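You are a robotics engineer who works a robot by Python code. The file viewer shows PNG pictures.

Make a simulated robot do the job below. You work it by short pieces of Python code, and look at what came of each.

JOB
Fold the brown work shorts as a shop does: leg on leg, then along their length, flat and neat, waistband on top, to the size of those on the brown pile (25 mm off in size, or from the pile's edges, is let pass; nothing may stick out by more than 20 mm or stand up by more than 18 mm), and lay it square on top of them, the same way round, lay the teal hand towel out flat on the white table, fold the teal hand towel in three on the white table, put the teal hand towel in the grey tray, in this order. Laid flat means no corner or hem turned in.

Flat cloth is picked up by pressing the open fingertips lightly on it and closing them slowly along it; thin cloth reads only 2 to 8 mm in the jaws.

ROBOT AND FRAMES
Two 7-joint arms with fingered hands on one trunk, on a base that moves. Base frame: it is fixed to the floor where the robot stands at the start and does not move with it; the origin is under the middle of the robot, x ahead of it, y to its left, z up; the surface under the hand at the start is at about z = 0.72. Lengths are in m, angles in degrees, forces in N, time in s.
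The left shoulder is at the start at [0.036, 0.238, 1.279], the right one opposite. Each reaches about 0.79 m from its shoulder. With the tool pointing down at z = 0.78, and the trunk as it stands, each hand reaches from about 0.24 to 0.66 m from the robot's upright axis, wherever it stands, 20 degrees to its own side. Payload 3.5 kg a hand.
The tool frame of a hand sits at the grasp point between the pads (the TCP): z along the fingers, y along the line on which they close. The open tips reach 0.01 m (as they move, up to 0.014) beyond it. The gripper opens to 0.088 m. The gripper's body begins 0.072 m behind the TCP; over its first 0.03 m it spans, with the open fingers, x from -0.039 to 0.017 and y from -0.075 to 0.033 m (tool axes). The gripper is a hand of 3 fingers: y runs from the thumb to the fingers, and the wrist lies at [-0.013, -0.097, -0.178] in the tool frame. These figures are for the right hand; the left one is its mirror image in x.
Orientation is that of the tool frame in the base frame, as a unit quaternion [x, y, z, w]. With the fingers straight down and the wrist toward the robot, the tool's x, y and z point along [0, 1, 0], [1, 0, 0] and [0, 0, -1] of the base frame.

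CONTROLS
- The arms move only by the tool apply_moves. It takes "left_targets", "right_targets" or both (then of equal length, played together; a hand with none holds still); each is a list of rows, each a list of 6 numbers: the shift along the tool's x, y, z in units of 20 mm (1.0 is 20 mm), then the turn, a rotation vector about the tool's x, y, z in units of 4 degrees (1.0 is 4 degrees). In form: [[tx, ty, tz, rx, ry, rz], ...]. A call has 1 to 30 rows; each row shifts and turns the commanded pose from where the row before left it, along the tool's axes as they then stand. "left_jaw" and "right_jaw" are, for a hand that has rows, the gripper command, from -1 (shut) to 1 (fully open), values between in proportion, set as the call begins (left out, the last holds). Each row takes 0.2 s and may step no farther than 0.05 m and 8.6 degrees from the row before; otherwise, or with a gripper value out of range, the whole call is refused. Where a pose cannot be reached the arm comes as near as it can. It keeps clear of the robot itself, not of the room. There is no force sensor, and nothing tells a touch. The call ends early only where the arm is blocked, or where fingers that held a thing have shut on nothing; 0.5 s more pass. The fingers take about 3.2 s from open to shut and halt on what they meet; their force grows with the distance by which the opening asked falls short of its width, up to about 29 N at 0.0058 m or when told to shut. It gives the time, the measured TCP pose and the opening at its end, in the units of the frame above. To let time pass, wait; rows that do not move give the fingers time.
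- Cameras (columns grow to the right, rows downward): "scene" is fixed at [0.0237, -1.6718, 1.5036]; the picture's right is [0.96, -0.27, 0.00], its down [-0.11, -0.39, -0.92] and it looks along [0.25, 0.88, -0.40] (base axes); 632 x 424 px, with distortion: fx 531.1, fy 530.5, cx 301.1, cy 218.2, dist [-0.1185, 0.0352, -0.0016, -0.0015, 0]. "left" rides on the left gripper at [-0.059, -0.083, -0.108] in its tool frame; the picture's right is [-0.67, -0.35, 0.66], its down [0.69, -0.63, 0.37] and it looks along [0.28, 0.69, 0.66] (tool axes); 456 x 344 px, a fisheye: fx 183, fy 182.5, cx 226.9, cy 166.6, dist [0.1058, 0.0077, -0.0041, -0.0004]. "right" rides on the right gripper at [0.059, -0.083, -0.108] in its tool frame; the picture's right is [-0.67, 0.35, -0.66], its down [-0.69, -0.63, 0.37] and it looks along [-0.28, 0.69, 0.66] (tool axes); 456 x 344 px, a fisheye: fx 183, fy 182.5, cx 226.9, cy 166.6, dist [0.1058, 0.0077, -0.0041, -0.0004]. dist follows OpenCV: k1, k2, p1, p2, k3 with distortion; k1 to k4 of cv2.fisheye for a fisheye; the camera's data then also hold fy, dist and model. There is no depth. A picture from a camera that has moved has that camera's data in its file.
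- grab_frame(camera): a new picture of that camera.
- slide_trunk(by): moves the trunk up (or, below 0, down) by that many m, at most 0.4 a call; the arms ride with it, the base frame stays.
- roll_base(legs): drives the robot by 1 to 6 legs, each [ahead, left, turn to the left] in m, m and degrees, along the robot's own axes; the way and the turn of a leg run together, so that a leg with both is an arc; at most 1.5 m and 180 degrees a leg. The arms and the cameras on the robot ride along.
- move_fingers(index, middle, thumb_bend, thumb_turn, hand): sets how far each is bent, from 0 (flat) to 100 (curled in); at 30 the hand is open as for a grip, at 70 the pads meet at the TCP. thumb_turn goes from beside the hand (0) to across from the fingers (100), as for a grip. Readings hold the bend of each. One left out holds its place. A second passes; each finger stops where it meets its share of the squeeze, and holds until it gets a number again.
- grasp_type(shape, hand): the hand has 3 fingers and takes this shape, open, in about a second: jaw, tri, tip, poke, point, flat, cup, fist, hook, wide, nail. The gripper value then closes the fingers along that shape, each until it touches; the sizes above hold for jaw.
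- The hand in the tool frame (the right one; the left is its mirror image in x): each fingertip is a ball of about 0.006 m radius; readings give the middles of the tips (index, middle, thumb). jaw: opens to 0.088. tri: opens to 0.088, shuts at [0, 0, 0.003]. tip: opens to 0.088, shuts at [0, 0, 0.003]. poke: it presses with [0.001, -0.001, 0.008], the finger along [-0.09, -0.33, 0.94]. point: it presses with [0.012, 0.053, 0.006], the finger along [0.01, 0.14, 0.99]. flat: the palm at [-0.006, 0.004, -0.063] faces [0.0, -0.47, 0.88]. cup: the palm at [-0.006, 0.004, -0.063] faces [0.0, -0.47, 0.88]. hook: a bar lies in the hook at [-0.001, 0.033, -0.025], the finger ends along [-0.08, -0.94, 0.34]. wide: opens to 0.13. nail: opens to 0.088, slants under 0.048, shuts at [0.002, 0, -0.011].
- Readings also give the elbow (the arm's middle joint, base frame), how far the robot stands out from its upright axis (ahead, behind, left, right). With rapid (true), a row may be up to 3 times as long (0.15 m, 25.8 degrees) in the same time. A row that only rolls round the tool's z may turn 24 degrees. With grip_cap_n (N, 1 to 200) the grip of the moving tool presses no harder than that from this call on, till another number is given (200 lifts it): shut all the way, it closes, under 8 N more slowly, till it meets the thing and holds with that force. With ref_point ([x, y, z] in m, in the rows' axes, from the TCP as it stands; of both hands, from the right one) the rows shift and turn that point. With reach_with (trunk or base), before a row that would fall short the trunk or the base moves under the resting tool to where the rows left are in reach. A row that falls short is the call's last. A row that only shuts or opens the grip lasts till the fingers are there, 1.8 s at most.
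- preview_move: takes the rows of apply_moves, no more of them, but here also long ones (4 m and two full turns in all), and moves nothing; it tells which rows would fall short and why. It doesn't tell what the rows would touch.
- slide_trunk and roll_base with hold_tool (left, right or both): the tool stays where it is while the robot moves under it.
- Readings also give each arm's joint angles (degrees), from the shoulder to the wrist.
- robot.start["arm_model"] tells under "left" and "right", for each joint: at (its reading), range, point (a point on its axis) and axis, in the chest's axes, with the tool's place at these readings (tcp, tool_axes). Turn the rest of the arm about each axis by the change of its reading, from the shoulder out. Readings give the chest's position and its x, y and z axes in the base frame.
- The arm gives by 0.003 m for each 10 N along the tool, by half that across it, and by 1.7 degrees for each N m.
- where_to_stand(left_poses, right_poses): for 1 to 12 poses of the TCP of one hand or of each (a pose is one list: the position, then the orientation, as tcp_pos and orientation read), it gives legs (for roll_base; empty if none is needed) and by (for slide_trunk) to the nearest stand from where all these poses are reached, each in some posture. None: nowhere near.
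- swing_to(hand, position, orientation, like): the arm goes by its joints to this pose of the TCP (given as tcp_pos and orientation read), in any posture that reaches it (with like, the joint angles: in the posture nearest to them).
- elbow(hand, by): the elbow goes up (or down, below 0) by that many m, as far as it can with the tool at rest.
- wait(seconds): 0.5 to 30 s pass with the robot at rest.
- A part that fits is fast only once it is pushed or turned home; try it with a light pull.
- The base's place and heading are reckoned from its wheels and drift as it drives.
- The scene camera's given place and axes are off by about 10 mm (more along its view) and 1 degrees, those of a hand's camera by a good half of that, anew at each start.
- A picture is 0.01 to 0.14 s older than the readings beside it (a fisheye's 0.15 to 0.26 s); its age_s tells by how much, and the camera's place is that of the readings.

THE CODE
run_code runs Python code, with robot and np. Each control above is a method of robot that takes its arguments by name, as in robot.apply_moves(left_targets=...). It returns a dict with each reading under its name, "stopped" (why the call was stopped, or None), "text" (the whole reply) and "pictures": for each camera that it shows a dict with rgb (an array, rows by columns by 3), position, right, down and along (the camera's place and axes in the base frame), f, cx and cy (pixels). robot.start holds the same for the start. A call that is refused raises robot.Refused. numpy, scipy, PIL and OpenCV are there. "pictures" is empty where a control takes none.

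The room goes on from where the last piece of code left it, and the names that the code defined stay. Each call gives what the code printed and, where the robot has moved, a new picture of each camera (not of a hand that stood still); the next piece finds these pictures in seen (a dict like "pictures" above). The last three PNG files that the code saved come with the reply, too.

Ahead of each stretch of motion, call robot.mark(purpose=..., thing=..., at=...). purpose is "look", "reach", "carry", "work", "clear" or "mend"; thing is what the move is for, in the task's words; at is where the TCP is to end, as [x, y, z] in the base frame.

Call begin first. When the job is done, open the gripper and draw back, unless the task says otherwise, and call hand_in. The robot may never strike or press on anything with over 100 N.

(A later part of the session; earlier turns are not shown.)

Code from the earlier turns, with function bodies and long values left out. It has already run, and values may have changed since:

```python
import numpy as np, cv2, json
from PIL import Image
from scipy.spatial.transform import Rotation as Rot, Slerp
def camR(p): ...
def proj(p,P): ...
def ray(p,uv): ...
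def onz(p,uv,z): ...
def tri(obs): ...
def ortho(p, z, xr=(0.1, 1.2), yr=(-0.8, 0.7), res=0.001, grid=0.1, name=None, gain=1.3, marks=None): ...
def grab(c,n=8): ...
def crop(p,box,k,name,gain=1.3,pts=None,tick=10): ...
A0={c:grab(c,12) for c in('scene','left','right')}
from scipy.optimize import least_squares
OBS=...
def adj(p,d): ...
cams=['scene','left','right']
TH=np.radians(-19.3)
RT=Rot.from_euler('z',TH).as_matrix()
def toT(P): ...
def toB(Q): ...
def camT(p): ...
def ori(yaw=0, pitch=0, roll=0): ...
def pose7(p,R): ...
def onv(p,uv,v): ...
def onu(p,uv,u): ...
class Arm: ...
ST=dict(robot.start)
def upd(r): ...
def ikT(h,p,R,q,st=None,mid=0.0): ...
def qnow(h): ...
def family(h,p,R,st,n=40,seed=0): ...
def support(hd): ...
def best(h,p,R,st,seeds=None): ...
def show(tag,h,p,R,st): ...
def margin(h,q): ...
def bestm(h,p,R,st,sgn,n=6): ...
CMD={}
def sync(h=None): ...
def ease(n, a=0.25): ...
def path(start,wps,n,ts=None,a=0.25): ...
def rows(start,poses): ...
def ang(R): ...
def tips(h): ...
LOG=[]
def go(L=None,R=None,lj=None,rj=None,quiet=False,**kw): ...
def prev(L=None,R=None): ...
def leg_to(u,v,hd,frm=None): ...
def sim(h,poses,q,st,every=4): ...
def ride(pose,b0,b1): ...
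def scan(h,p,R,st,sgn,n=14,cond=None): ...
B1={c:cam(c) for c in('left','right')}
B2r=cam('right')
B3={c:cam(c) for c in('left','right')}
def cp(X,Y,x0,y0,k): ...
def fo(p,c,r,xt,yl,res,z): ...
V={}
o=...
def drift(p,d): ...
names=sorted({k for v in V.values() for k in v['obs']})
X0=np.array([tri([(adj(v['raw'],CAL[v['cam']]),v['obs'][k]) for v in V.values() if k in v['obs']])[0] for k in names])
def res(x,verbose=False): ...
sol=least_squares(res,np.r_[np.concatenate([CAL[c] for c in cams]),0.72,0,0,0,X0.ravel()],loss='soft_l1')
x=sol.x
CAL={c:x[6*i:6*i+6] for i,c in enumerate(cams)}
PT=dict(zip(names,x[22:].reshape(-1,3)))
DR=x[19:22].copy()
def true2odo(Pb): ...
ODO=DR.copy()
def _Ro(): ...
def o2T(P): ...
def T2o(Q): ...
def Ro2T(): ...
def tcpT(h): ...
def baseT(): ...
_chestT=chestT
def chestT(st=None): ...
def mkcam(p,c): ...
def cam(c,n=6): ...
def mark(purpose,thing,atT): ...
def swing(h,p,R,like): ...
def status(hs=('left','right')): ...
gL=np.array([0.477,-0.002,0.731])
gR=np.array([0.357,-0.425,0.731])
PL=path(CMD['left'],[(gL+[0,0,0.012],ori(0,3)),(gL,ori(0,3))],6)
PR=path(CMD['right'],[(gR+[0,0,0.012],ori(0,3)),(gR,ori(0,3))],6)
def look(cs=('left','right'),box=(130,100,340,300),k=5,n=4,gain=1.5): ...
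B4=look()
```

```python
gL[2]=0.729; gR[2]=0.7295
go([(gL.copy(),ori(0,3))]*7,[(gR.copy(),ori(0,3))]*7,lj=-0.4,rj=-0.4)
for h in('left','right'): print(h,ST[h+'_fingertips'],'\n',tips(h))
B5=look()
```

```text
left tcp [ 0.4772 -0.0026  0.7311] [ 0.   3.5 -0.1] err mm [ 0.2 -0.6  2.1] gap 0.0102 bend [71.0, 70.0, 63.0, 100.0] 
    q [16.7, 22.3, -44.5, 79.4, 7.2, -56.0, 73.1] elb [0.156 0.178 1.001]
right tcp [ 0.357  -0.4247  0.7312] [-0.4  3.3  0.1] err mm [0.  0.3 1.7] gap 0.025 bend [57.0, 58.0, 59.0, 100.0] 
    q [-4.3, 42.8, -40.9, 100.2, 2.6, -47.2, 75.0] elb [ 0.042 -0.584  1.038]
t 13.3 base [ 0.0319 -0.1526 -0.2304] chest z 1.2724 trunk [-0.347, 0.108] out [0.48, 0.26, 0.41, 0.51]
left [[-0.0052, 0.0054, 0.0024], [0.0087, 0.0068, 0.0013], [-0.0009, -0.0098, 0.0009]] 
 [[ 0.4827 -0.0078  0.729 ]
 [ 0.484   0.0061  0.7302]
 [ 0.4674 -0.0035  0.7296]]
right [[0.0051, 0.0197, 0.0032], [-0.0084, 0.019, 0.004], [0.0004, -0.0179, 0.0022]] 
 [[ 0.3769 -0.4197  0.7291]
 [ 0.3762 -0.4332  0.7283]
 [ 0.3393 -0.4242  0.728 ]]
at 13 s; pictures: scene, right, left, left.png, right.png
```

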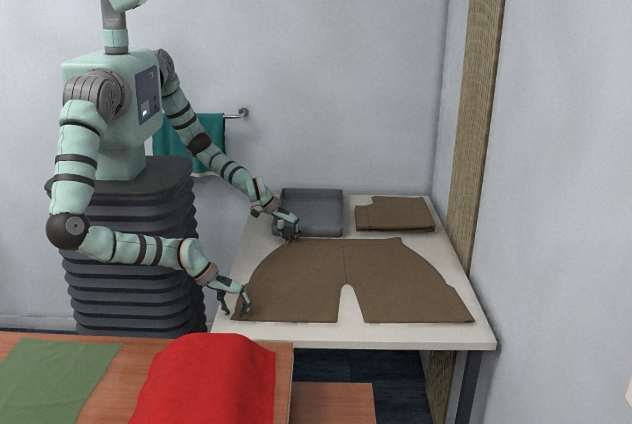

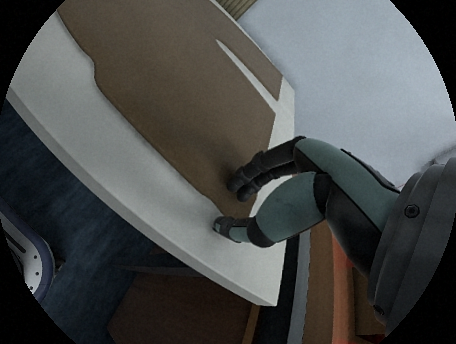

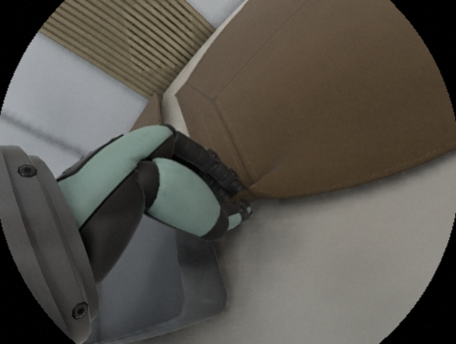

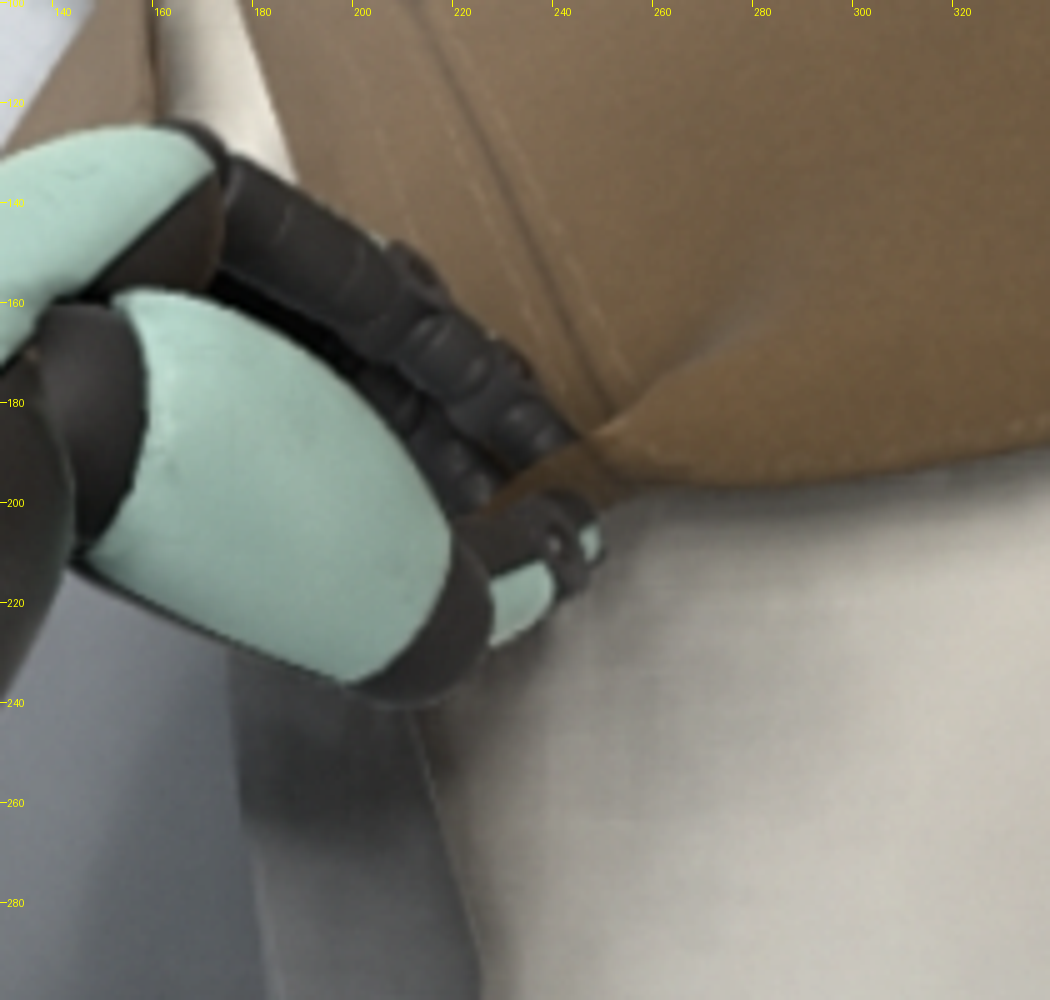

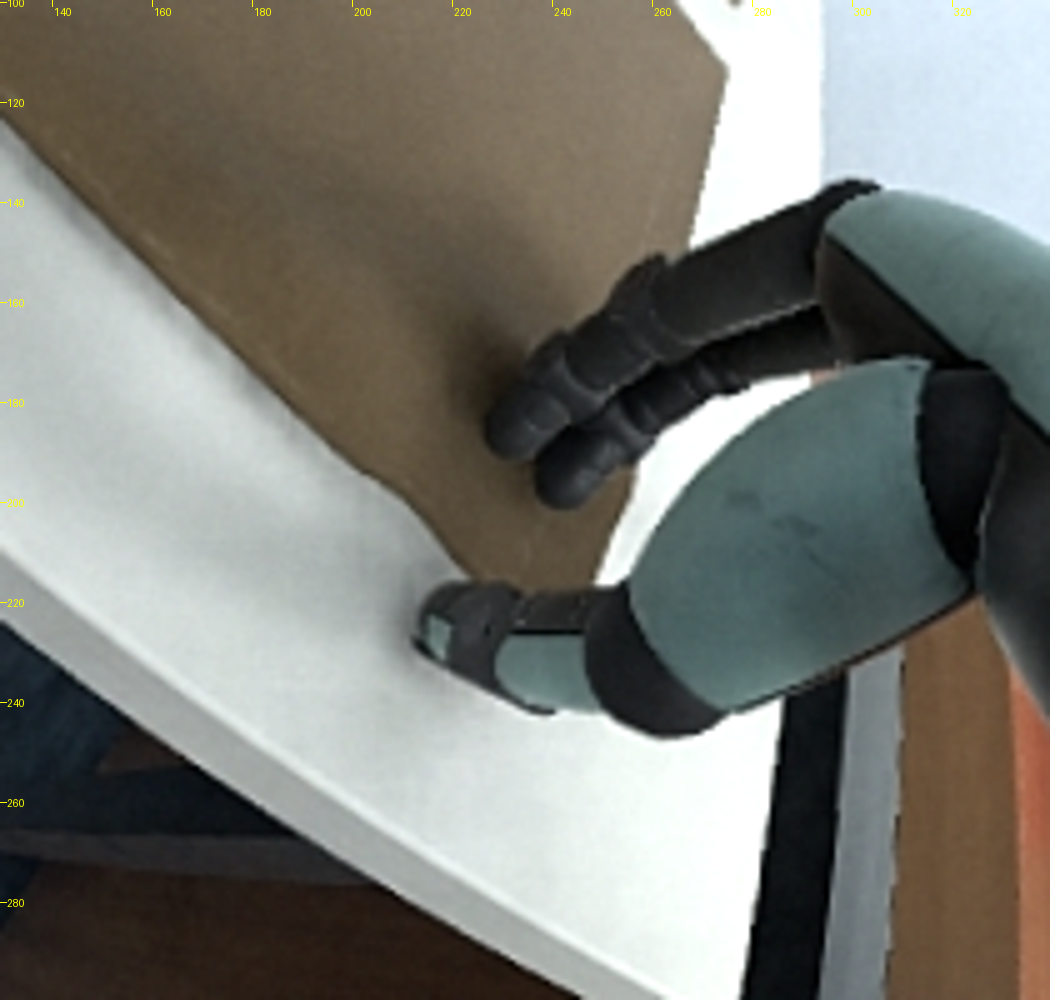

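```python
go([(gL.copy(),ori(0,3))]*6,[(gR.copy(),ori(0,3))]*6,lj=-1,rj=-1)
for h in('left','right'): print(h,ST[h+'_fingertips'],'\n',tips(h))
B6=look(box=(170,140,300,260),k=8,gain=1.8)
```

```text
left tcp [ 0.4771 -0.0025  0.7322] [ 0.   3.5 -0.1] err mm [ 0.1 -0.5  3.2] gap 0.0 bend [70.0, 72.0, 67.0, 100.0] 
    q [16.7, 22.4, -44.4, 79.6, 7.4, -56.2, 73.0] elb [0.156 0.178 1.001]
right tcp [ 0.3569 -0.4246  0.731 ] [-0.4  3.4  0.1] err mm [-0.1  0.4  1.5] gap 0.0 bend [73.0, 72.0, 70.0, 100.0] 
    q [-4.3, 42.8, -40.9, 100.1, 2.5, -47.2, 75.0] elb [ 0.042 -0.584  1.038]
t 16.1 base [ 0.0319 -0.1526 -0.2304] chest z 1.2724 trunk [-0.347, 0.108] out [0.48, 0.26, 0.41, 0.51]
left [[-0.005, 0.0026, 0.0024], [0.0082, -0.0018, 0.0015], [0.0005, -0.009, 0.002]] 
 [[ 0.4799 -0.0075  0.73  ]
 [ 0.4754  0.0057  0.7306]
 [ 0.4683 -0.002   0.7297]]
right [[0.0051, -0.0022, 0.0019], [-0.0098, -0.0003, 0.0027], [-0.0024, 0.0087, -0.0001]] 
 [[ 0.3549 -0.4195  0.729 ]
 [ 0.3567 -0.4344  0.7283]
 [ 0.3656 -0.4271  0.7316]]
at 16 s; pictures: scene, right, left, left.png, right.png
```

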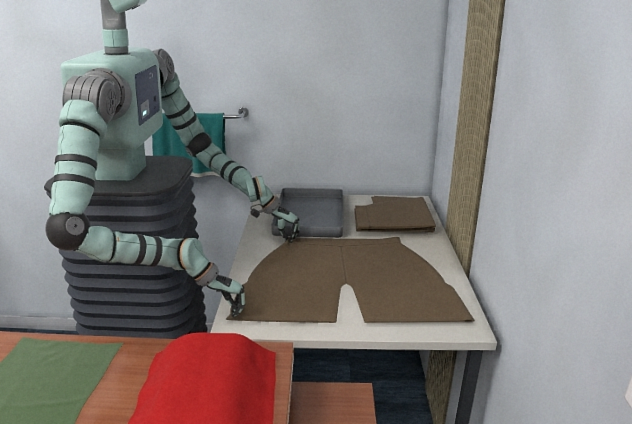

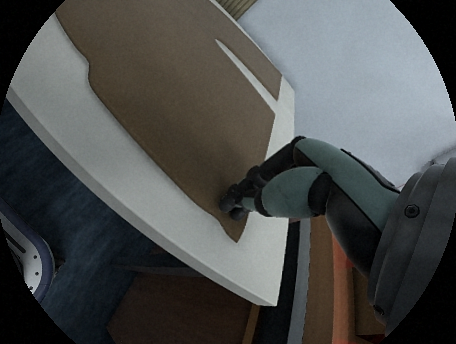

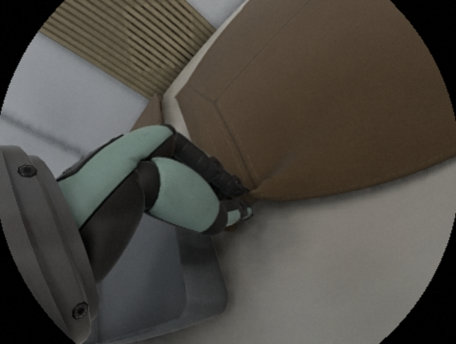

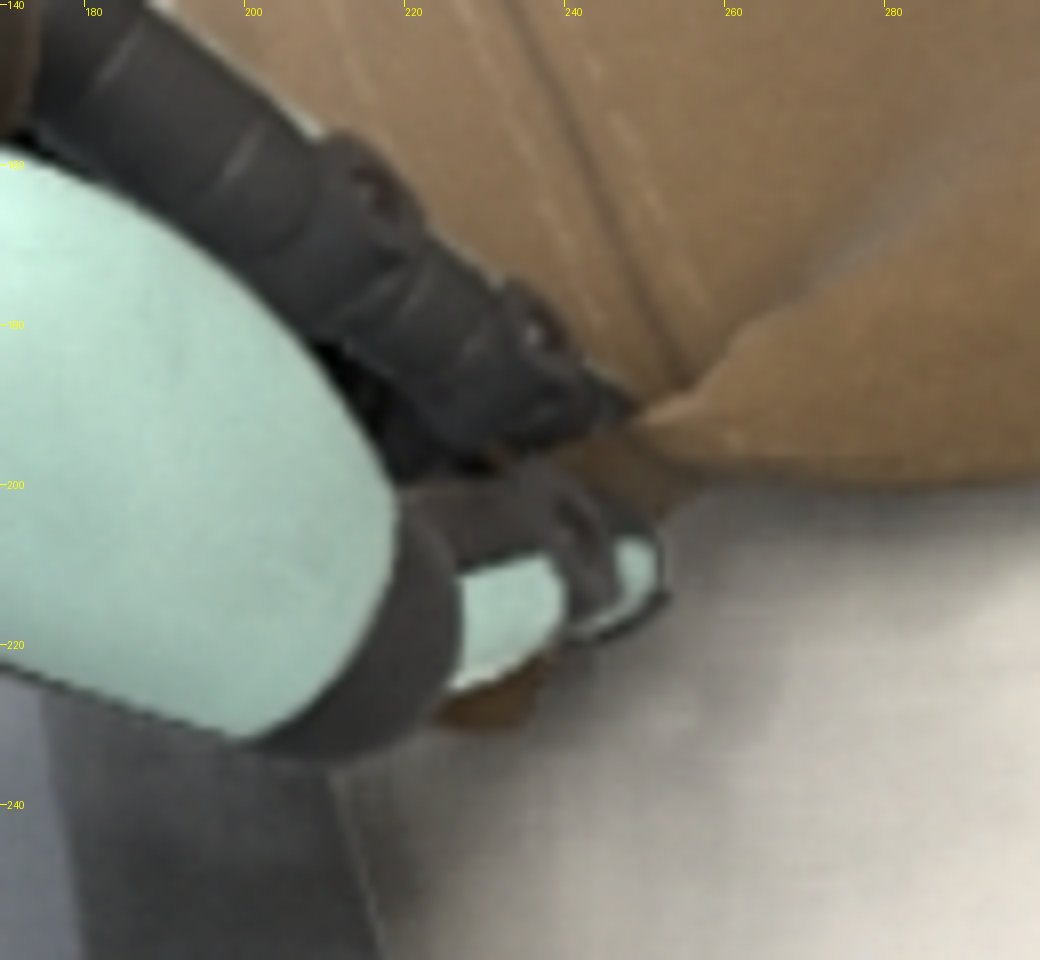

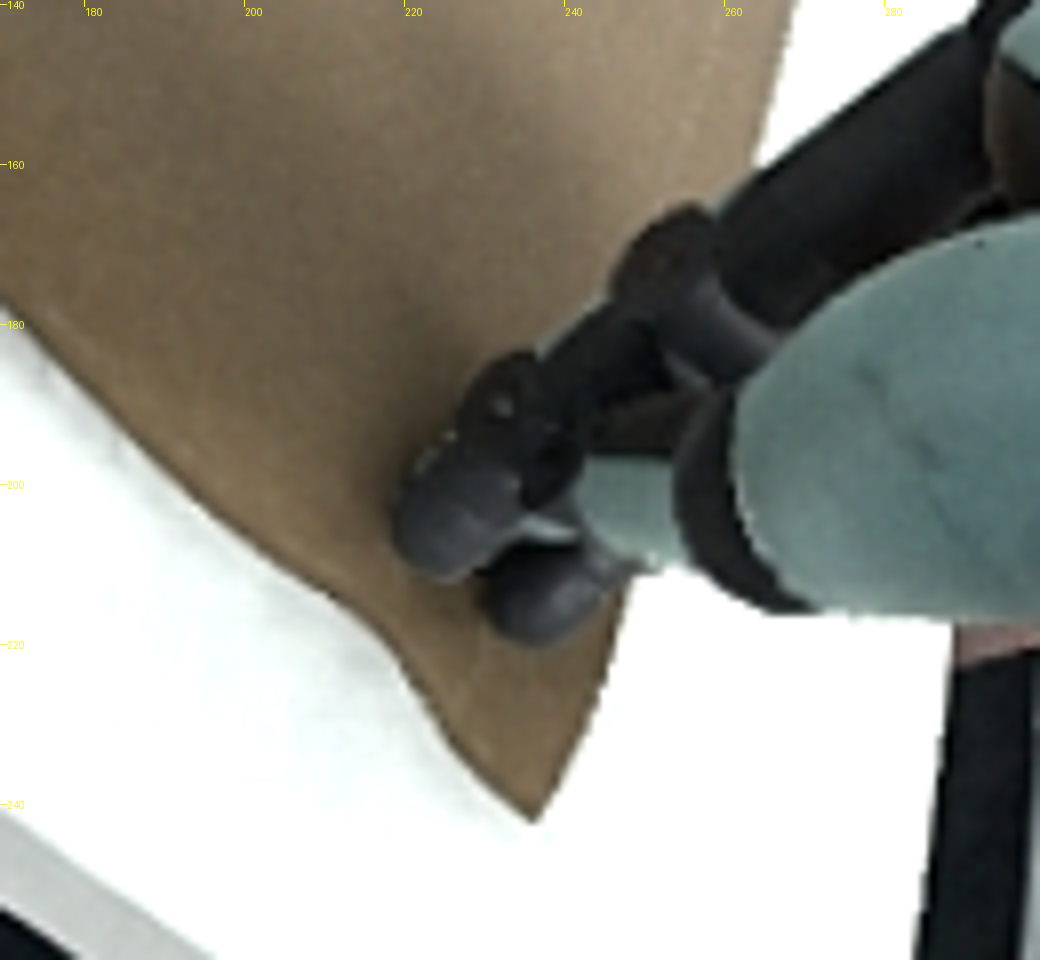

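```python
ims=[ortho(B['right'],0.726,xr=(0.29,0.47),yr=(-0.5,-0.3),res=0.0004,grid=0.02,gain=1.8) for B in(B4,B5,B6)]
Wd=Image.new('RGB',(sum(i.width for i in ims),ims[0].height))
for i,im in enumerate(ims): Wd.paste(im,(i*im.width,0))
Wd.save('a.png')
ims=[ortho(B['left'],0.727,xr=(0.40,0.68),yr=(-0.15,0.05),res=0.0004,grid=0.02,gain=1.8) for B in(B4,B5,B6)]
Wd=Image.new('RGB',(sum(i.width for i in ims),ims[0].height))
for i,im in enumerate(ims): Wd.paste(im,(i*im.width,0))
Wd.save('b.png')
sc=cam('scene'); crop(sc,(200,200,340,330),10,'c.png',1.4)
print(LOG[-2]['text'])
```

```text
time: 13.3
left_tcp_pos: [0.4492, -0.1539, 0.7311]
left_orientation: [0.812, 0.583, 0.017, 0.025]
left_finger_gap: 0.0102
left_shape: jaw
left_bend: [71.0, 70.0, 63.0, 100.0]
left_fingertips: [[-0.0052, 0.0054, 0.0024], [0.0087, 0.0068, 0.0013], [-0.0009, -0.0098, 0.0009]]
left_joint angles: [16.7, 22.3, -44.5, 79.4, 7.2, -56.0, 73.1]
left_elbow: [0.203, 0.12, 1.001]
right_tcp_pos: [0.2003, -0.5153, 0.7312]
right_orientation: [0.814, 0.58, 0.017, 0.023]
right_finger_gap: 0.025
right_shape: jaw
right_bend: [57.0, 58.0, 59.0, 100.0]
right_fingertips: [[0.0051, 0.0197, 0.0032], [-0.0084, 0.019, 0.004], [0.0004, -0.0179, 0.0022]]
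right_joint angles: [-4.3, 42.8, -40.9, 100.2, 2.6, -47.2, 75.0]
right_elbow: [-0.149, -0.565, 1.038]
left joints allow a turn about the tool's z of: [120.0, -60.0]
right joints allow a turn about the tool's z of: [90.0, -300.0]
trunk travel left (down, up): [-0.347, 0.108]
robot x, y, heading: [-0.0206, -0.1535, -18.9]
stands out: [0.48, 0.26, 0.41, 0.51]
chest position: [-0.0393, -0.1474, 1.2724]
chest axes: [[0.9458, -0.3231, -0.0326], [0.3232, 0.9463, 0.0006], [0.0307, -0.0111, 0.9995]]
at 18 s; pictures: a.png, b.png, c.png
```

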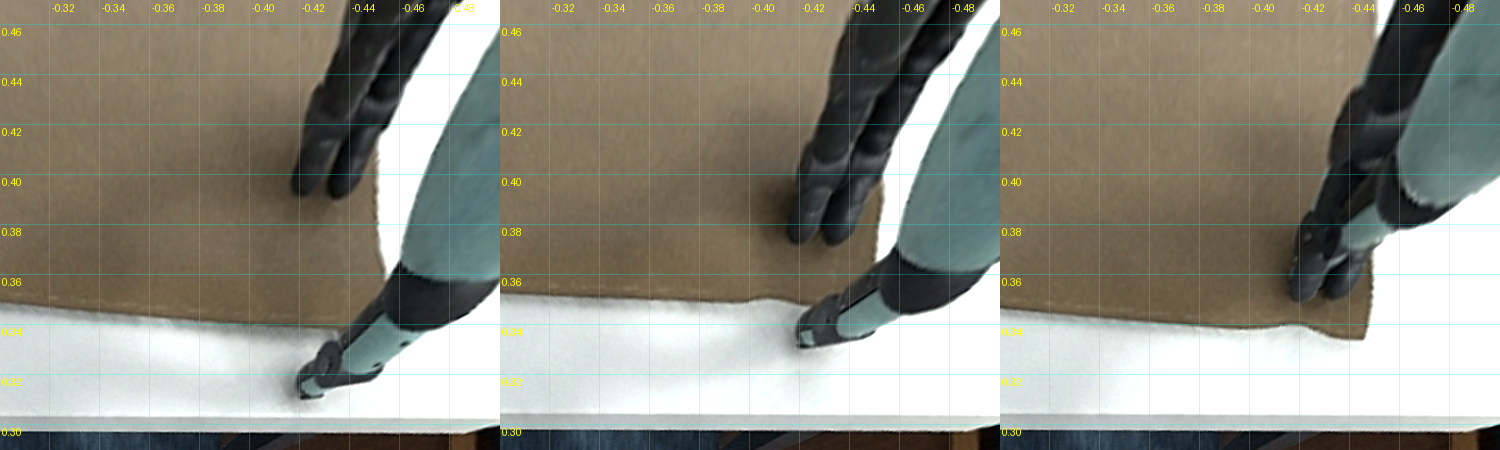

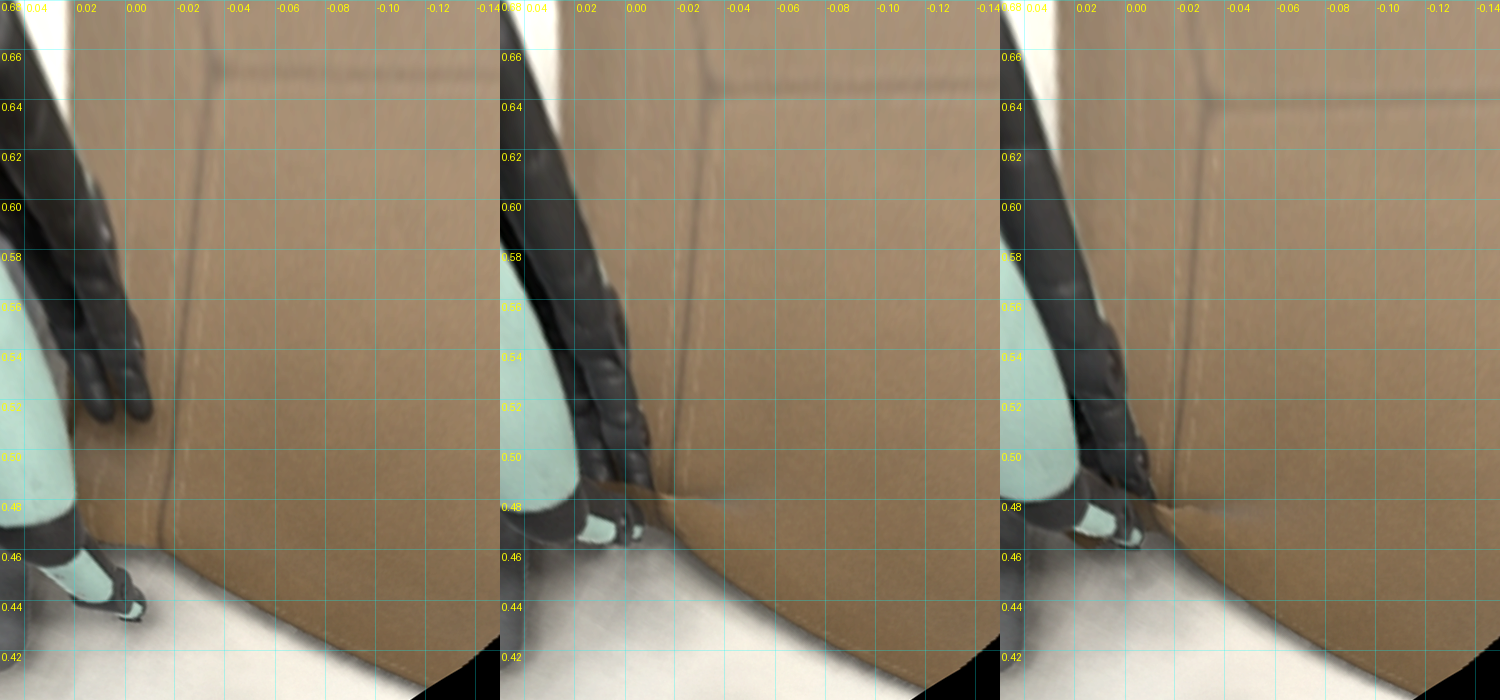

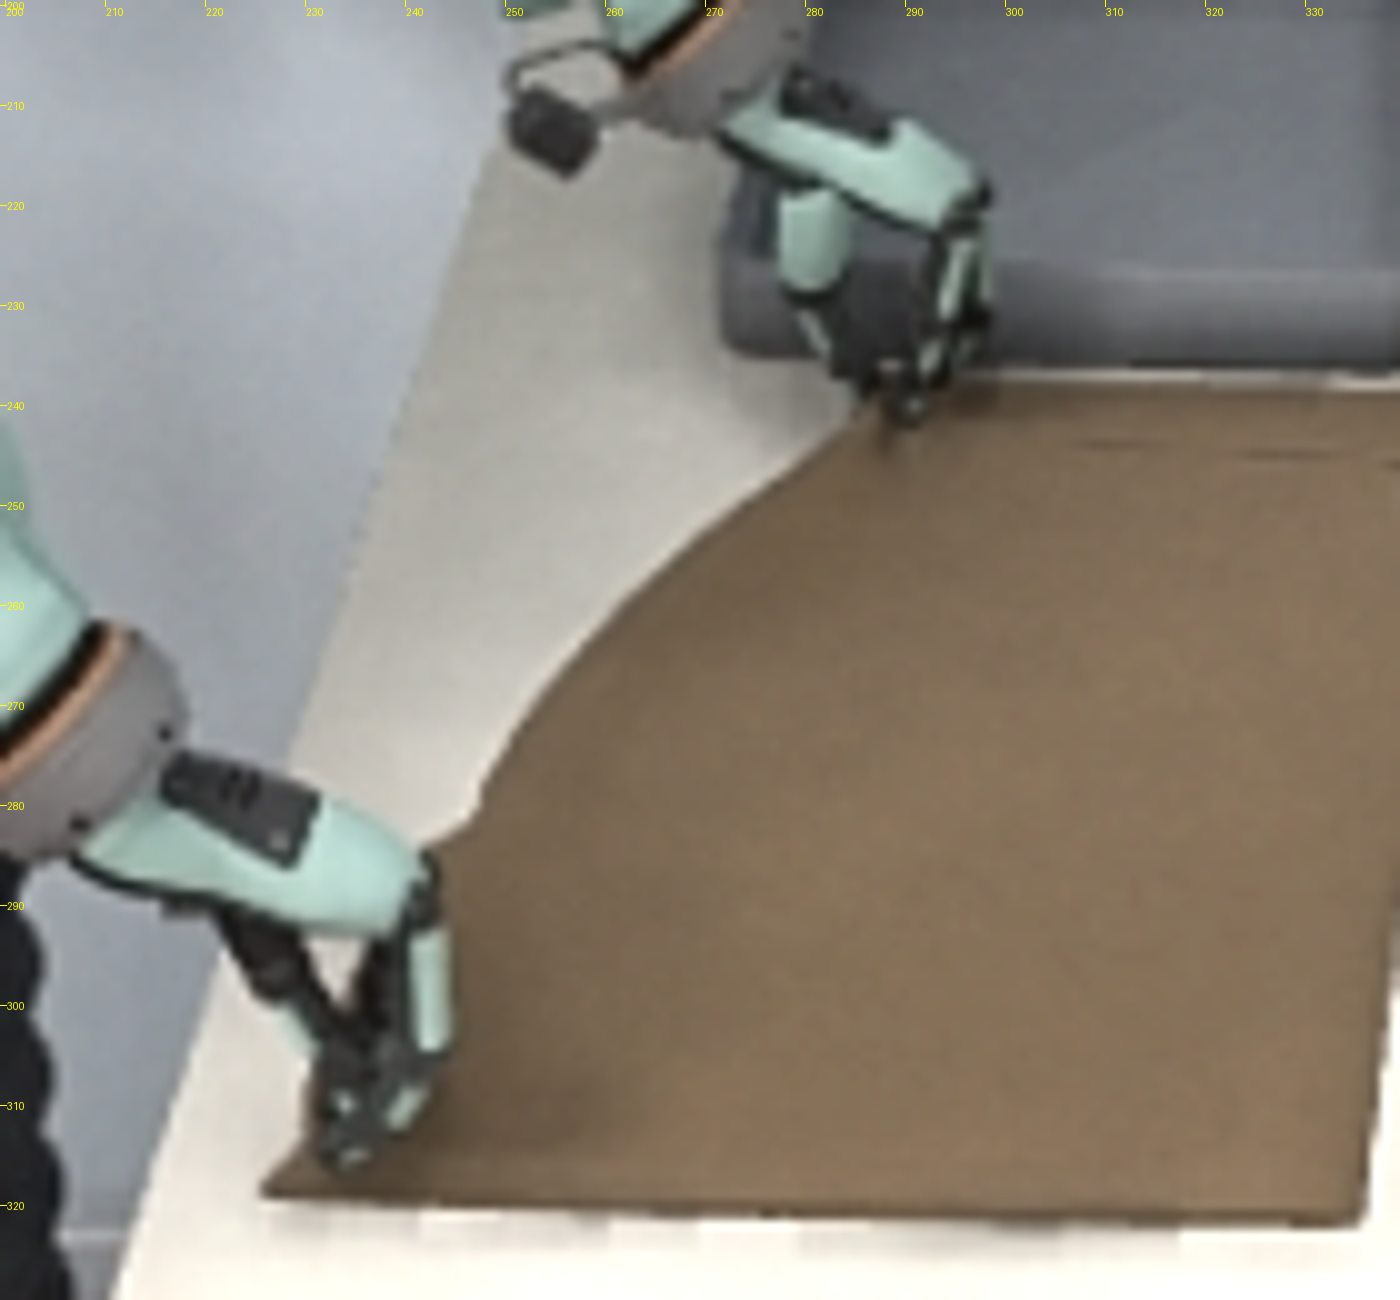

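```python
mark('mend','brown work shorts',[0.381,-0.42,0.728])
p1=np.array([0.372,-0.42,0.744]); p2=np.array([0.381,-0.42,0.744]); gR=np.array([0.381,-0.42,0.7278])
P=path(CMD['right'],[(np.array([0.358,-0.424,0.742]),ori(0,3)),(p2,ori(0,1.5))],10,ts=[0.3,1])
go(None,P+[P[-1]]*4,rj=1)
B7=look(('right',))
ortho(B7['right'],0.727,xr=(0.29,0.5),yr=(-0.5,-0.25),res=0.0003,grid=0.02,gain=1.8,name='a.png'); print(tips('right'))
```

```text
right tcp [ 0.3804 -0.4203  0.7443] [-0.5  1.9  0.2] err mm [-0.6 -0.3  0.3] gap 0.0829 bend [30.0, 30.0, 34.0, 98.0] 
    q [0.1, 43.2, -41.2, 100.4, 10.6, -51.5, 72.6] elb [ 0.065 -0.585  1.039]
t 21.3 base [ 0.0319 -0.1526 -0.2304] chest z 1.2723 trunk [-0.347, 0.108] out [0.48, 0.26, 0.41, 0.51]
[[ 0.4305 -0.4153  0.7441]
 [ 0.4303 -0.4294  0.7428]
 [ 0.3296 -0.4201  0.7419]]
at 21 s; pictures: scene, right, right.png, a.png
```

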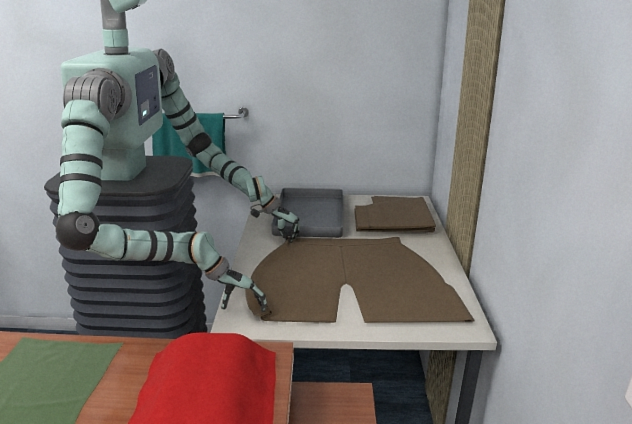

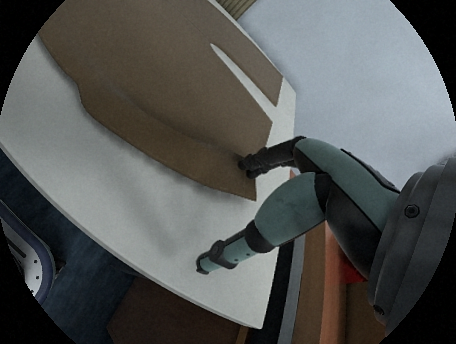

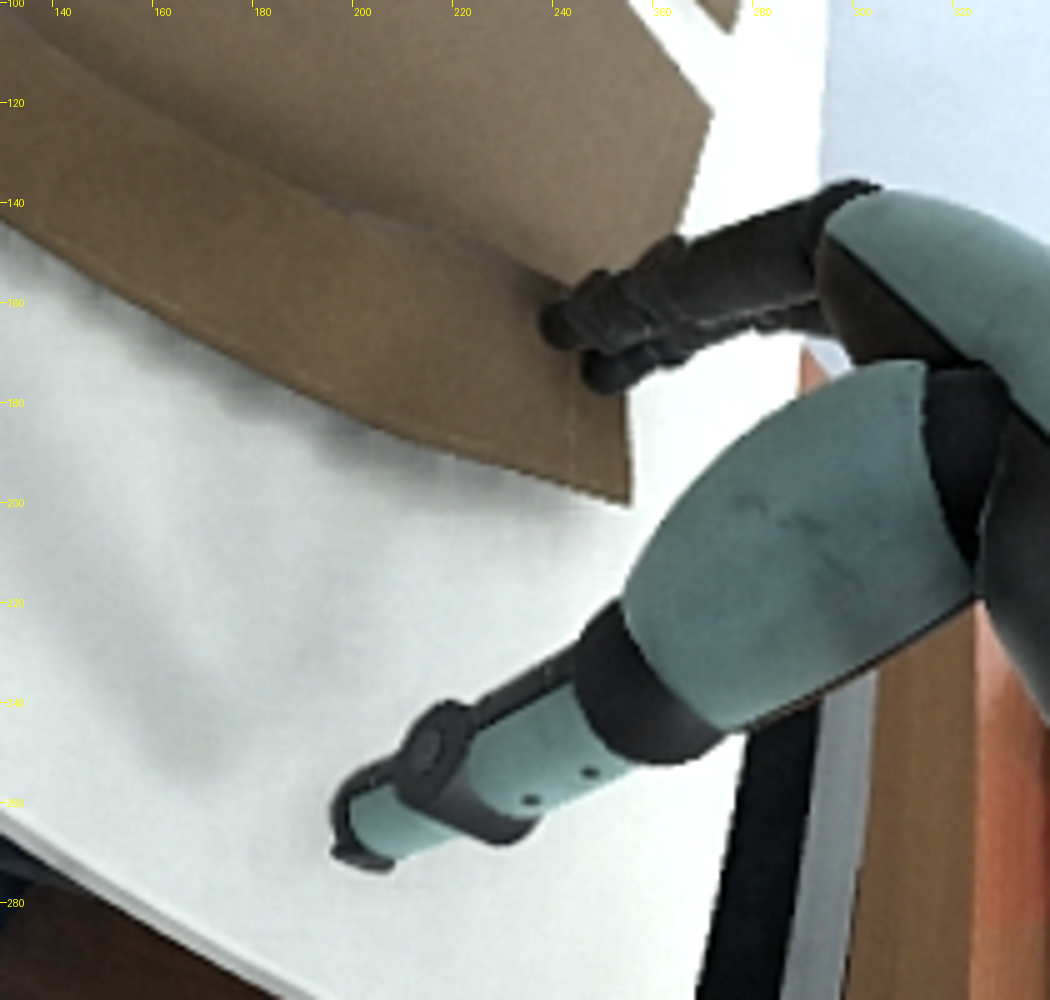

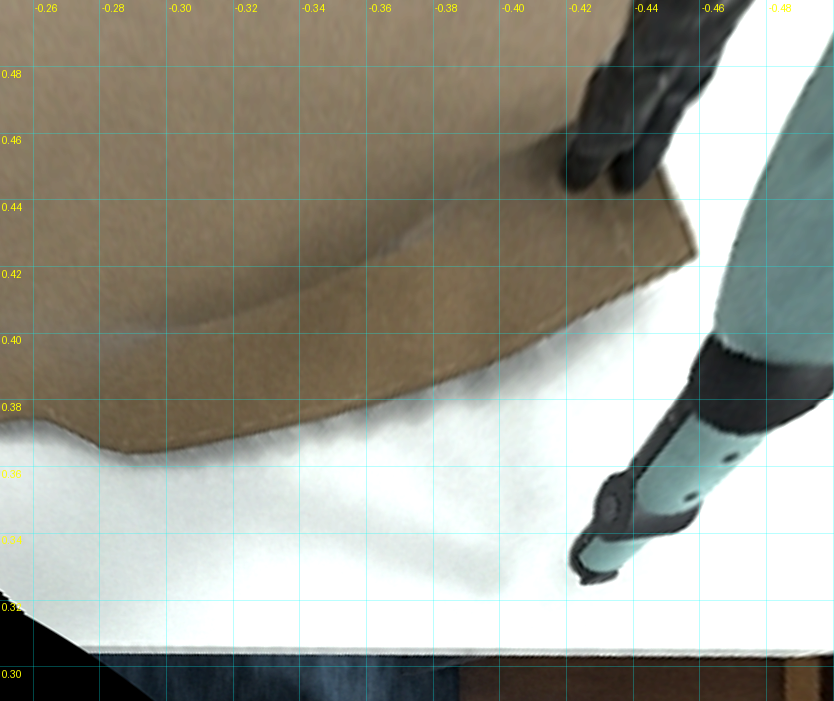

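```python
sc=cam('scene'); crop(sc,(210,260,330,335),12,'c.png',1.5,pts=proj(sc,tips('right')))
B7=look(('right',),box=(200,130,300,220),k=10,gain=2.2,n=8)
print(ST['right_bend'],LOG[-1]['text'][:900])
```

```text
[30.0, 30.0, 34.0, 98.0] time: 21.3
left_tcp_pos: [0.4492, -0.1539, 0.7322]
left_orientation: [0.812, 0.583, 0.017, 0.025]
left_finger_gap: 0.0
left_shape: jaw
left_bend: [70.0, 72.0, 67.0, 100.0]
left_fingertips: [[-0.0061, 0.0025, 0.0035], [0.0082, -0.0018, 0.0015], [0.0005, -0.009, 0.002]]
left_joint angles: [16.7, 22.4, -44.4, 79.6, 7.4, -56.2, 73.0]
left_elbow: [0.203, 0.12, 1.001]
right_tcp_pos: [0.2238, -0.5186, 0.7443]
right_orientation: [0.815, 0.58, 0.011, 0.012]
right_finger_gap: 0.0829
right_shape: jaw
right_bend: [30.0, 30.0, 34.0, 98.0]
right_fingertips: [[0.0054, 0.0501, 0.0018], [-0.0087, 0.0499, 0.0031], [-0.0002, -0.0508, 0.0008]]
right_joint angles: [0.1, 43.2, -41.2, 100.4, 10.6, -51.5, 72.6]
right_elbow: [-0.128, -0.574, 1.039]
right joints allow a turn about the tool's z of: [90.0, -310.0]
trunk travel left (down, up): [-0.347, 0.108]
robot x, y, heading: [-0.0206, -0.1535, -18.9]
stands ou
at 21 s; pictures: c.png, right.png
```

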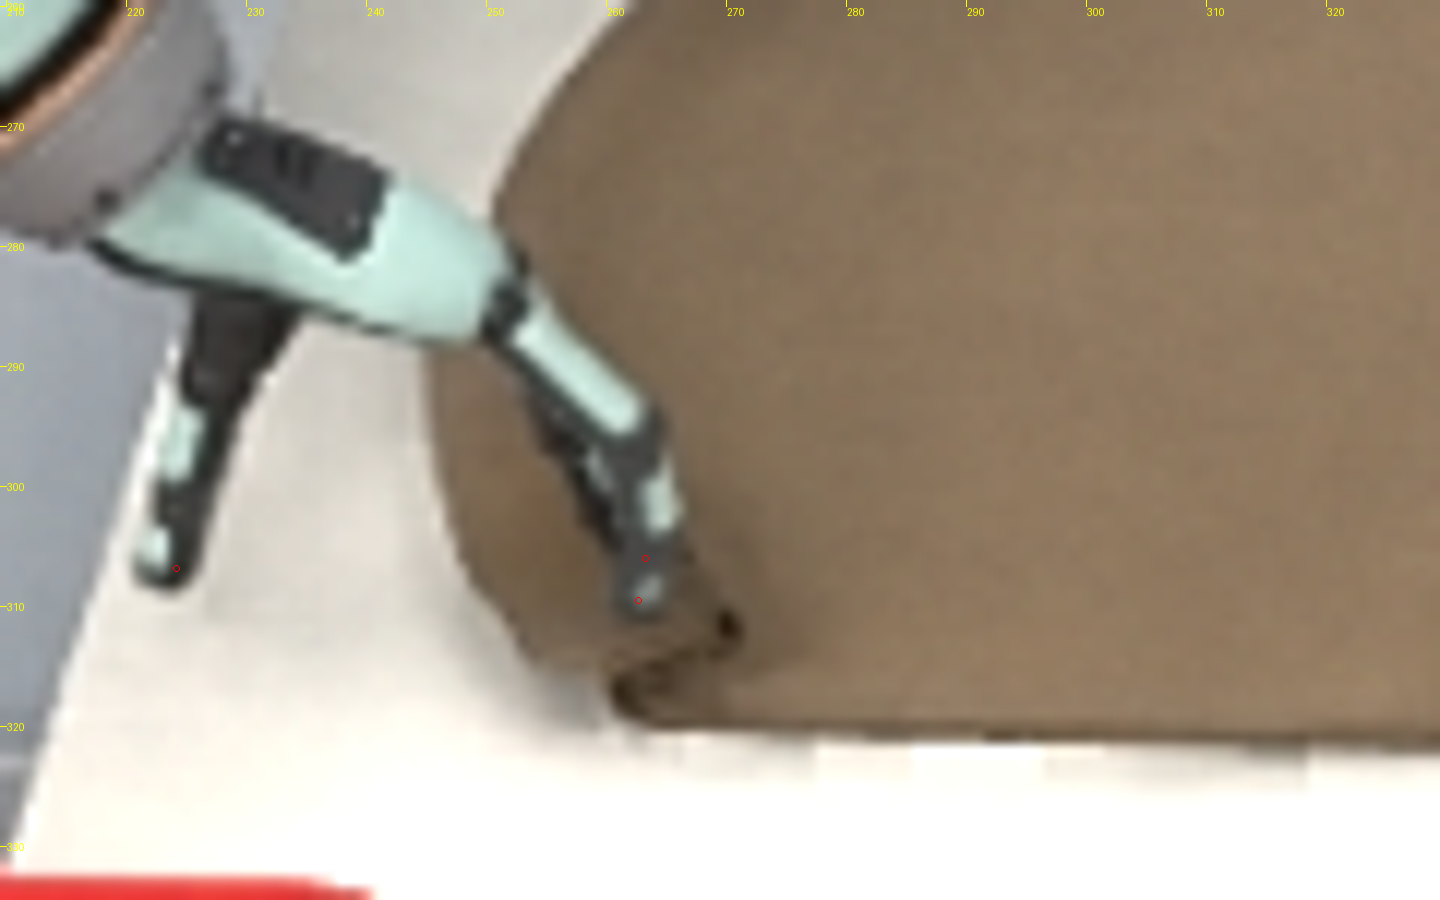

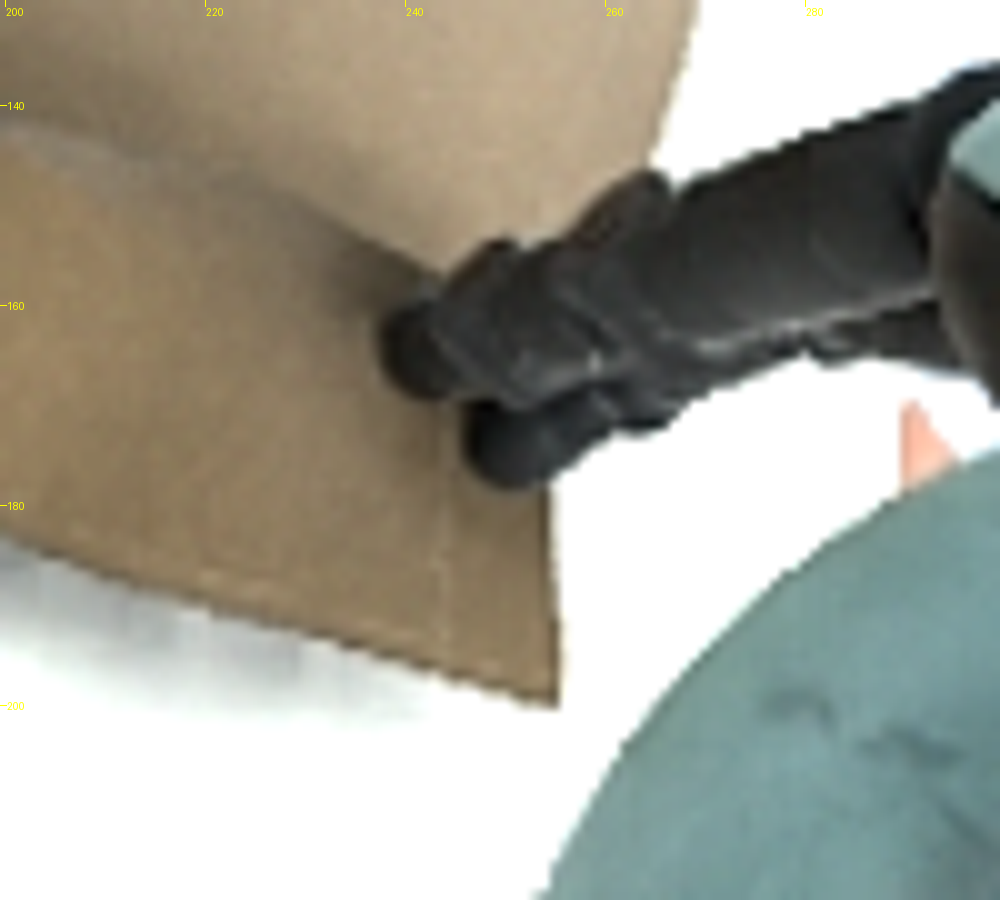

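```python
print(tri([(sc,(254.1,314.9)),(B7['right'],(255.4,200.3))]))
print(onv(sc,[(260.3,317),(263,320),(271,312),(265,314),(300,321)],-0.447))
# edge profile: epipolar match of near edge
edge_s=[(252,312),(249,308),(247,303),(245.6,297),(244.8,290)]
im=B7['right']['rgb'].astype(float)
for uv in edge_s:
    zs=np.linspace(0.72,0.76,81); P=np.array([onz(sc,uv,z)[0] for z in zs]); q=proj(B7['right'],P).astype(np.float32)
    val=cv2.remap(im.astype(np.float32),q[None,:,0],q[None,:,1],cv2.INTER_LINEAR)[0]
    print(uv,[(round(z,3),int(v[2])) for z,v in zip(zs[::6],val[::6])],P[30])
```

```text
(array([ 0.4105, -0.4486,  0.739 ]), [array([ 0.1, -0.1]), array([0. , 0.2])])
[[ 0.4257 -0.447   0.7318]
 [ 0.4322 -0.447   0.7228]
 [ 0.4533 -0.447   0.7477]
 [ 0.4379 -0.447   0.7413]
 [ 0.5263 -0.447   0.7222]]
(252, 312) [(np.float64(0.72), 65), (np.float64(0.723), 73), (np.float64(0.726), 76), (np.float64(0.729), 75), (np.float64(0.732), 82), (np.float64(0.735), 85), (np.float64(0.738), 81), (np.float64(0.741), 85), (np.float64(0.744), 86), (np.float64(0.747), 166), (np.float64(0.75), 64), (np.float64(0.753), 70), (np.float64(0.756), 74), (np.float64(0.759), 73)] [ 0.4026 -0.4303  0.735 ]
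(249, 308) [(np.float64(0.72), 87), (np.float64(0.723), 66), (np.float64(0.726), 76), (np.float64(0.729), 68), (np.float64(0.732), 73), (np.float64(0.735), 78), (np.float64(0.738), 75), (np.float64(0.741), 85), (np.float64(0.744), 85), (np.float64(0.747), 93), (np.float64(0.75), 70), (np.float64(0.753), 163), (np.float64(0.756), 76), (np.float64(0.759), 68)] [ 0.3926 -0.4123  0.735 ]
(247, 303) [(np.float64(0.72), 86), (np.float64(0.723), 78), (np.float64(0.726), 66), (np.float64(0.729), 62), (np.float64(0.732), 40), (np.float64(0.735), 40), (np.float64(0.738), 41), (np.float64(0.741), 44), (np.float64(0.744), 45), (np.float64(0.747), 48), (np.float64(0.75), 42), (np.float64(0.753), 44), (np.float64(0.756), 44), (np.float64(0.759), 44)] [ 0.3844 -0.389   0.735 ]
(245.6, 297) [(np.float64(0.72), 91), (np.float64(0.723), 88), (np.float64(0.726), 61), (np.float64(0.729), 42), (np.float64(0.732), 43), (np.float64(0.735), 41), (np.float64(0.738), 41), (np.float64(0.741), 41), (np.float64(0.744), 42), (np.float64(0.747), 44), (np.float64(0.75), 42), (np.float64(0.753), 41), (np.float64(0.756), 41), (np.float64(0.759), 43)] [ 0.3768 -0.3601  0.735 ]
(244.8, 290) [(np.float64(0.72), 78), (np.float64(0.723), 71), (np.float64(0.726), 42), (np.float64(0.729), 37), (np.float64(0.732), 36), (np.float64(0.735), 37), (np.float64(0.738), 38), (np.float64(0.741), 37), (np.float64(0.744), 39), (np.float64(0.747), 39), (np.float64(0.75), 39), (np.float64(0.753), 39), (np.float64(0.756), 41), (np.float64(0.759), 39)] [ 0.3699 -0.3248  0.735 ]
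at 21 s; pictures: none, as the robot has not moved
```

```python
def fromF(F,h,R): return (np.asarray(F,float)-h*R[:,1]-0.003*R[:,2],R)
n=11; P=[]
for t in np.linspace(0,1,n+1)[1:]:
    F=np.array([0.4304,-0.4205,0.7432])*(1-t)+np.array([0.423,-0.4215,0.742])*t
    P.append(fromF(F,0.05-0.029*t,ori(8*t,1.5+18.5*t)))
mark('mend','brown work shorts',[0.408,-0.423,0.738])
go(None,P,rj=-0.32); print(tips('right'))
B8=look(('right',),box=(170,130,310,260),k=8,gain=2.0)
sc=cam('scene'); crop(sc,(210,260,330,335),12,'c.png',1.5,pts=proj(sc,tips('right')))
```

```text
right tcp [ 0.4018 -0.4249  0.738 ] [ 7.9 20.  -0.1] err mm [-0.7 -0.5  0.4] gap 0.031 bend [57.0, 56.0, 55.0, 100.0] 
    q [-7.5, 36.0, -32.1, 91.0, -28.5, -20.9, 75.1] elb [ 0.026 -0.557  1.019]
t 24.0 base [ 0.0319 -0.1526 -0.2304] chest z 1.2717 trunk [-0.347, 0.108] out [0.48, 0.26, 0.41, 0.48]
[[ 0.4205 -0.4163  0.742 ]
 [ 0.4233 -0.431   0.7428]
 [ 0.3831 -0.4277  0.7289]]
at 24 s; pictures: scene, right, right.png, c.png
```

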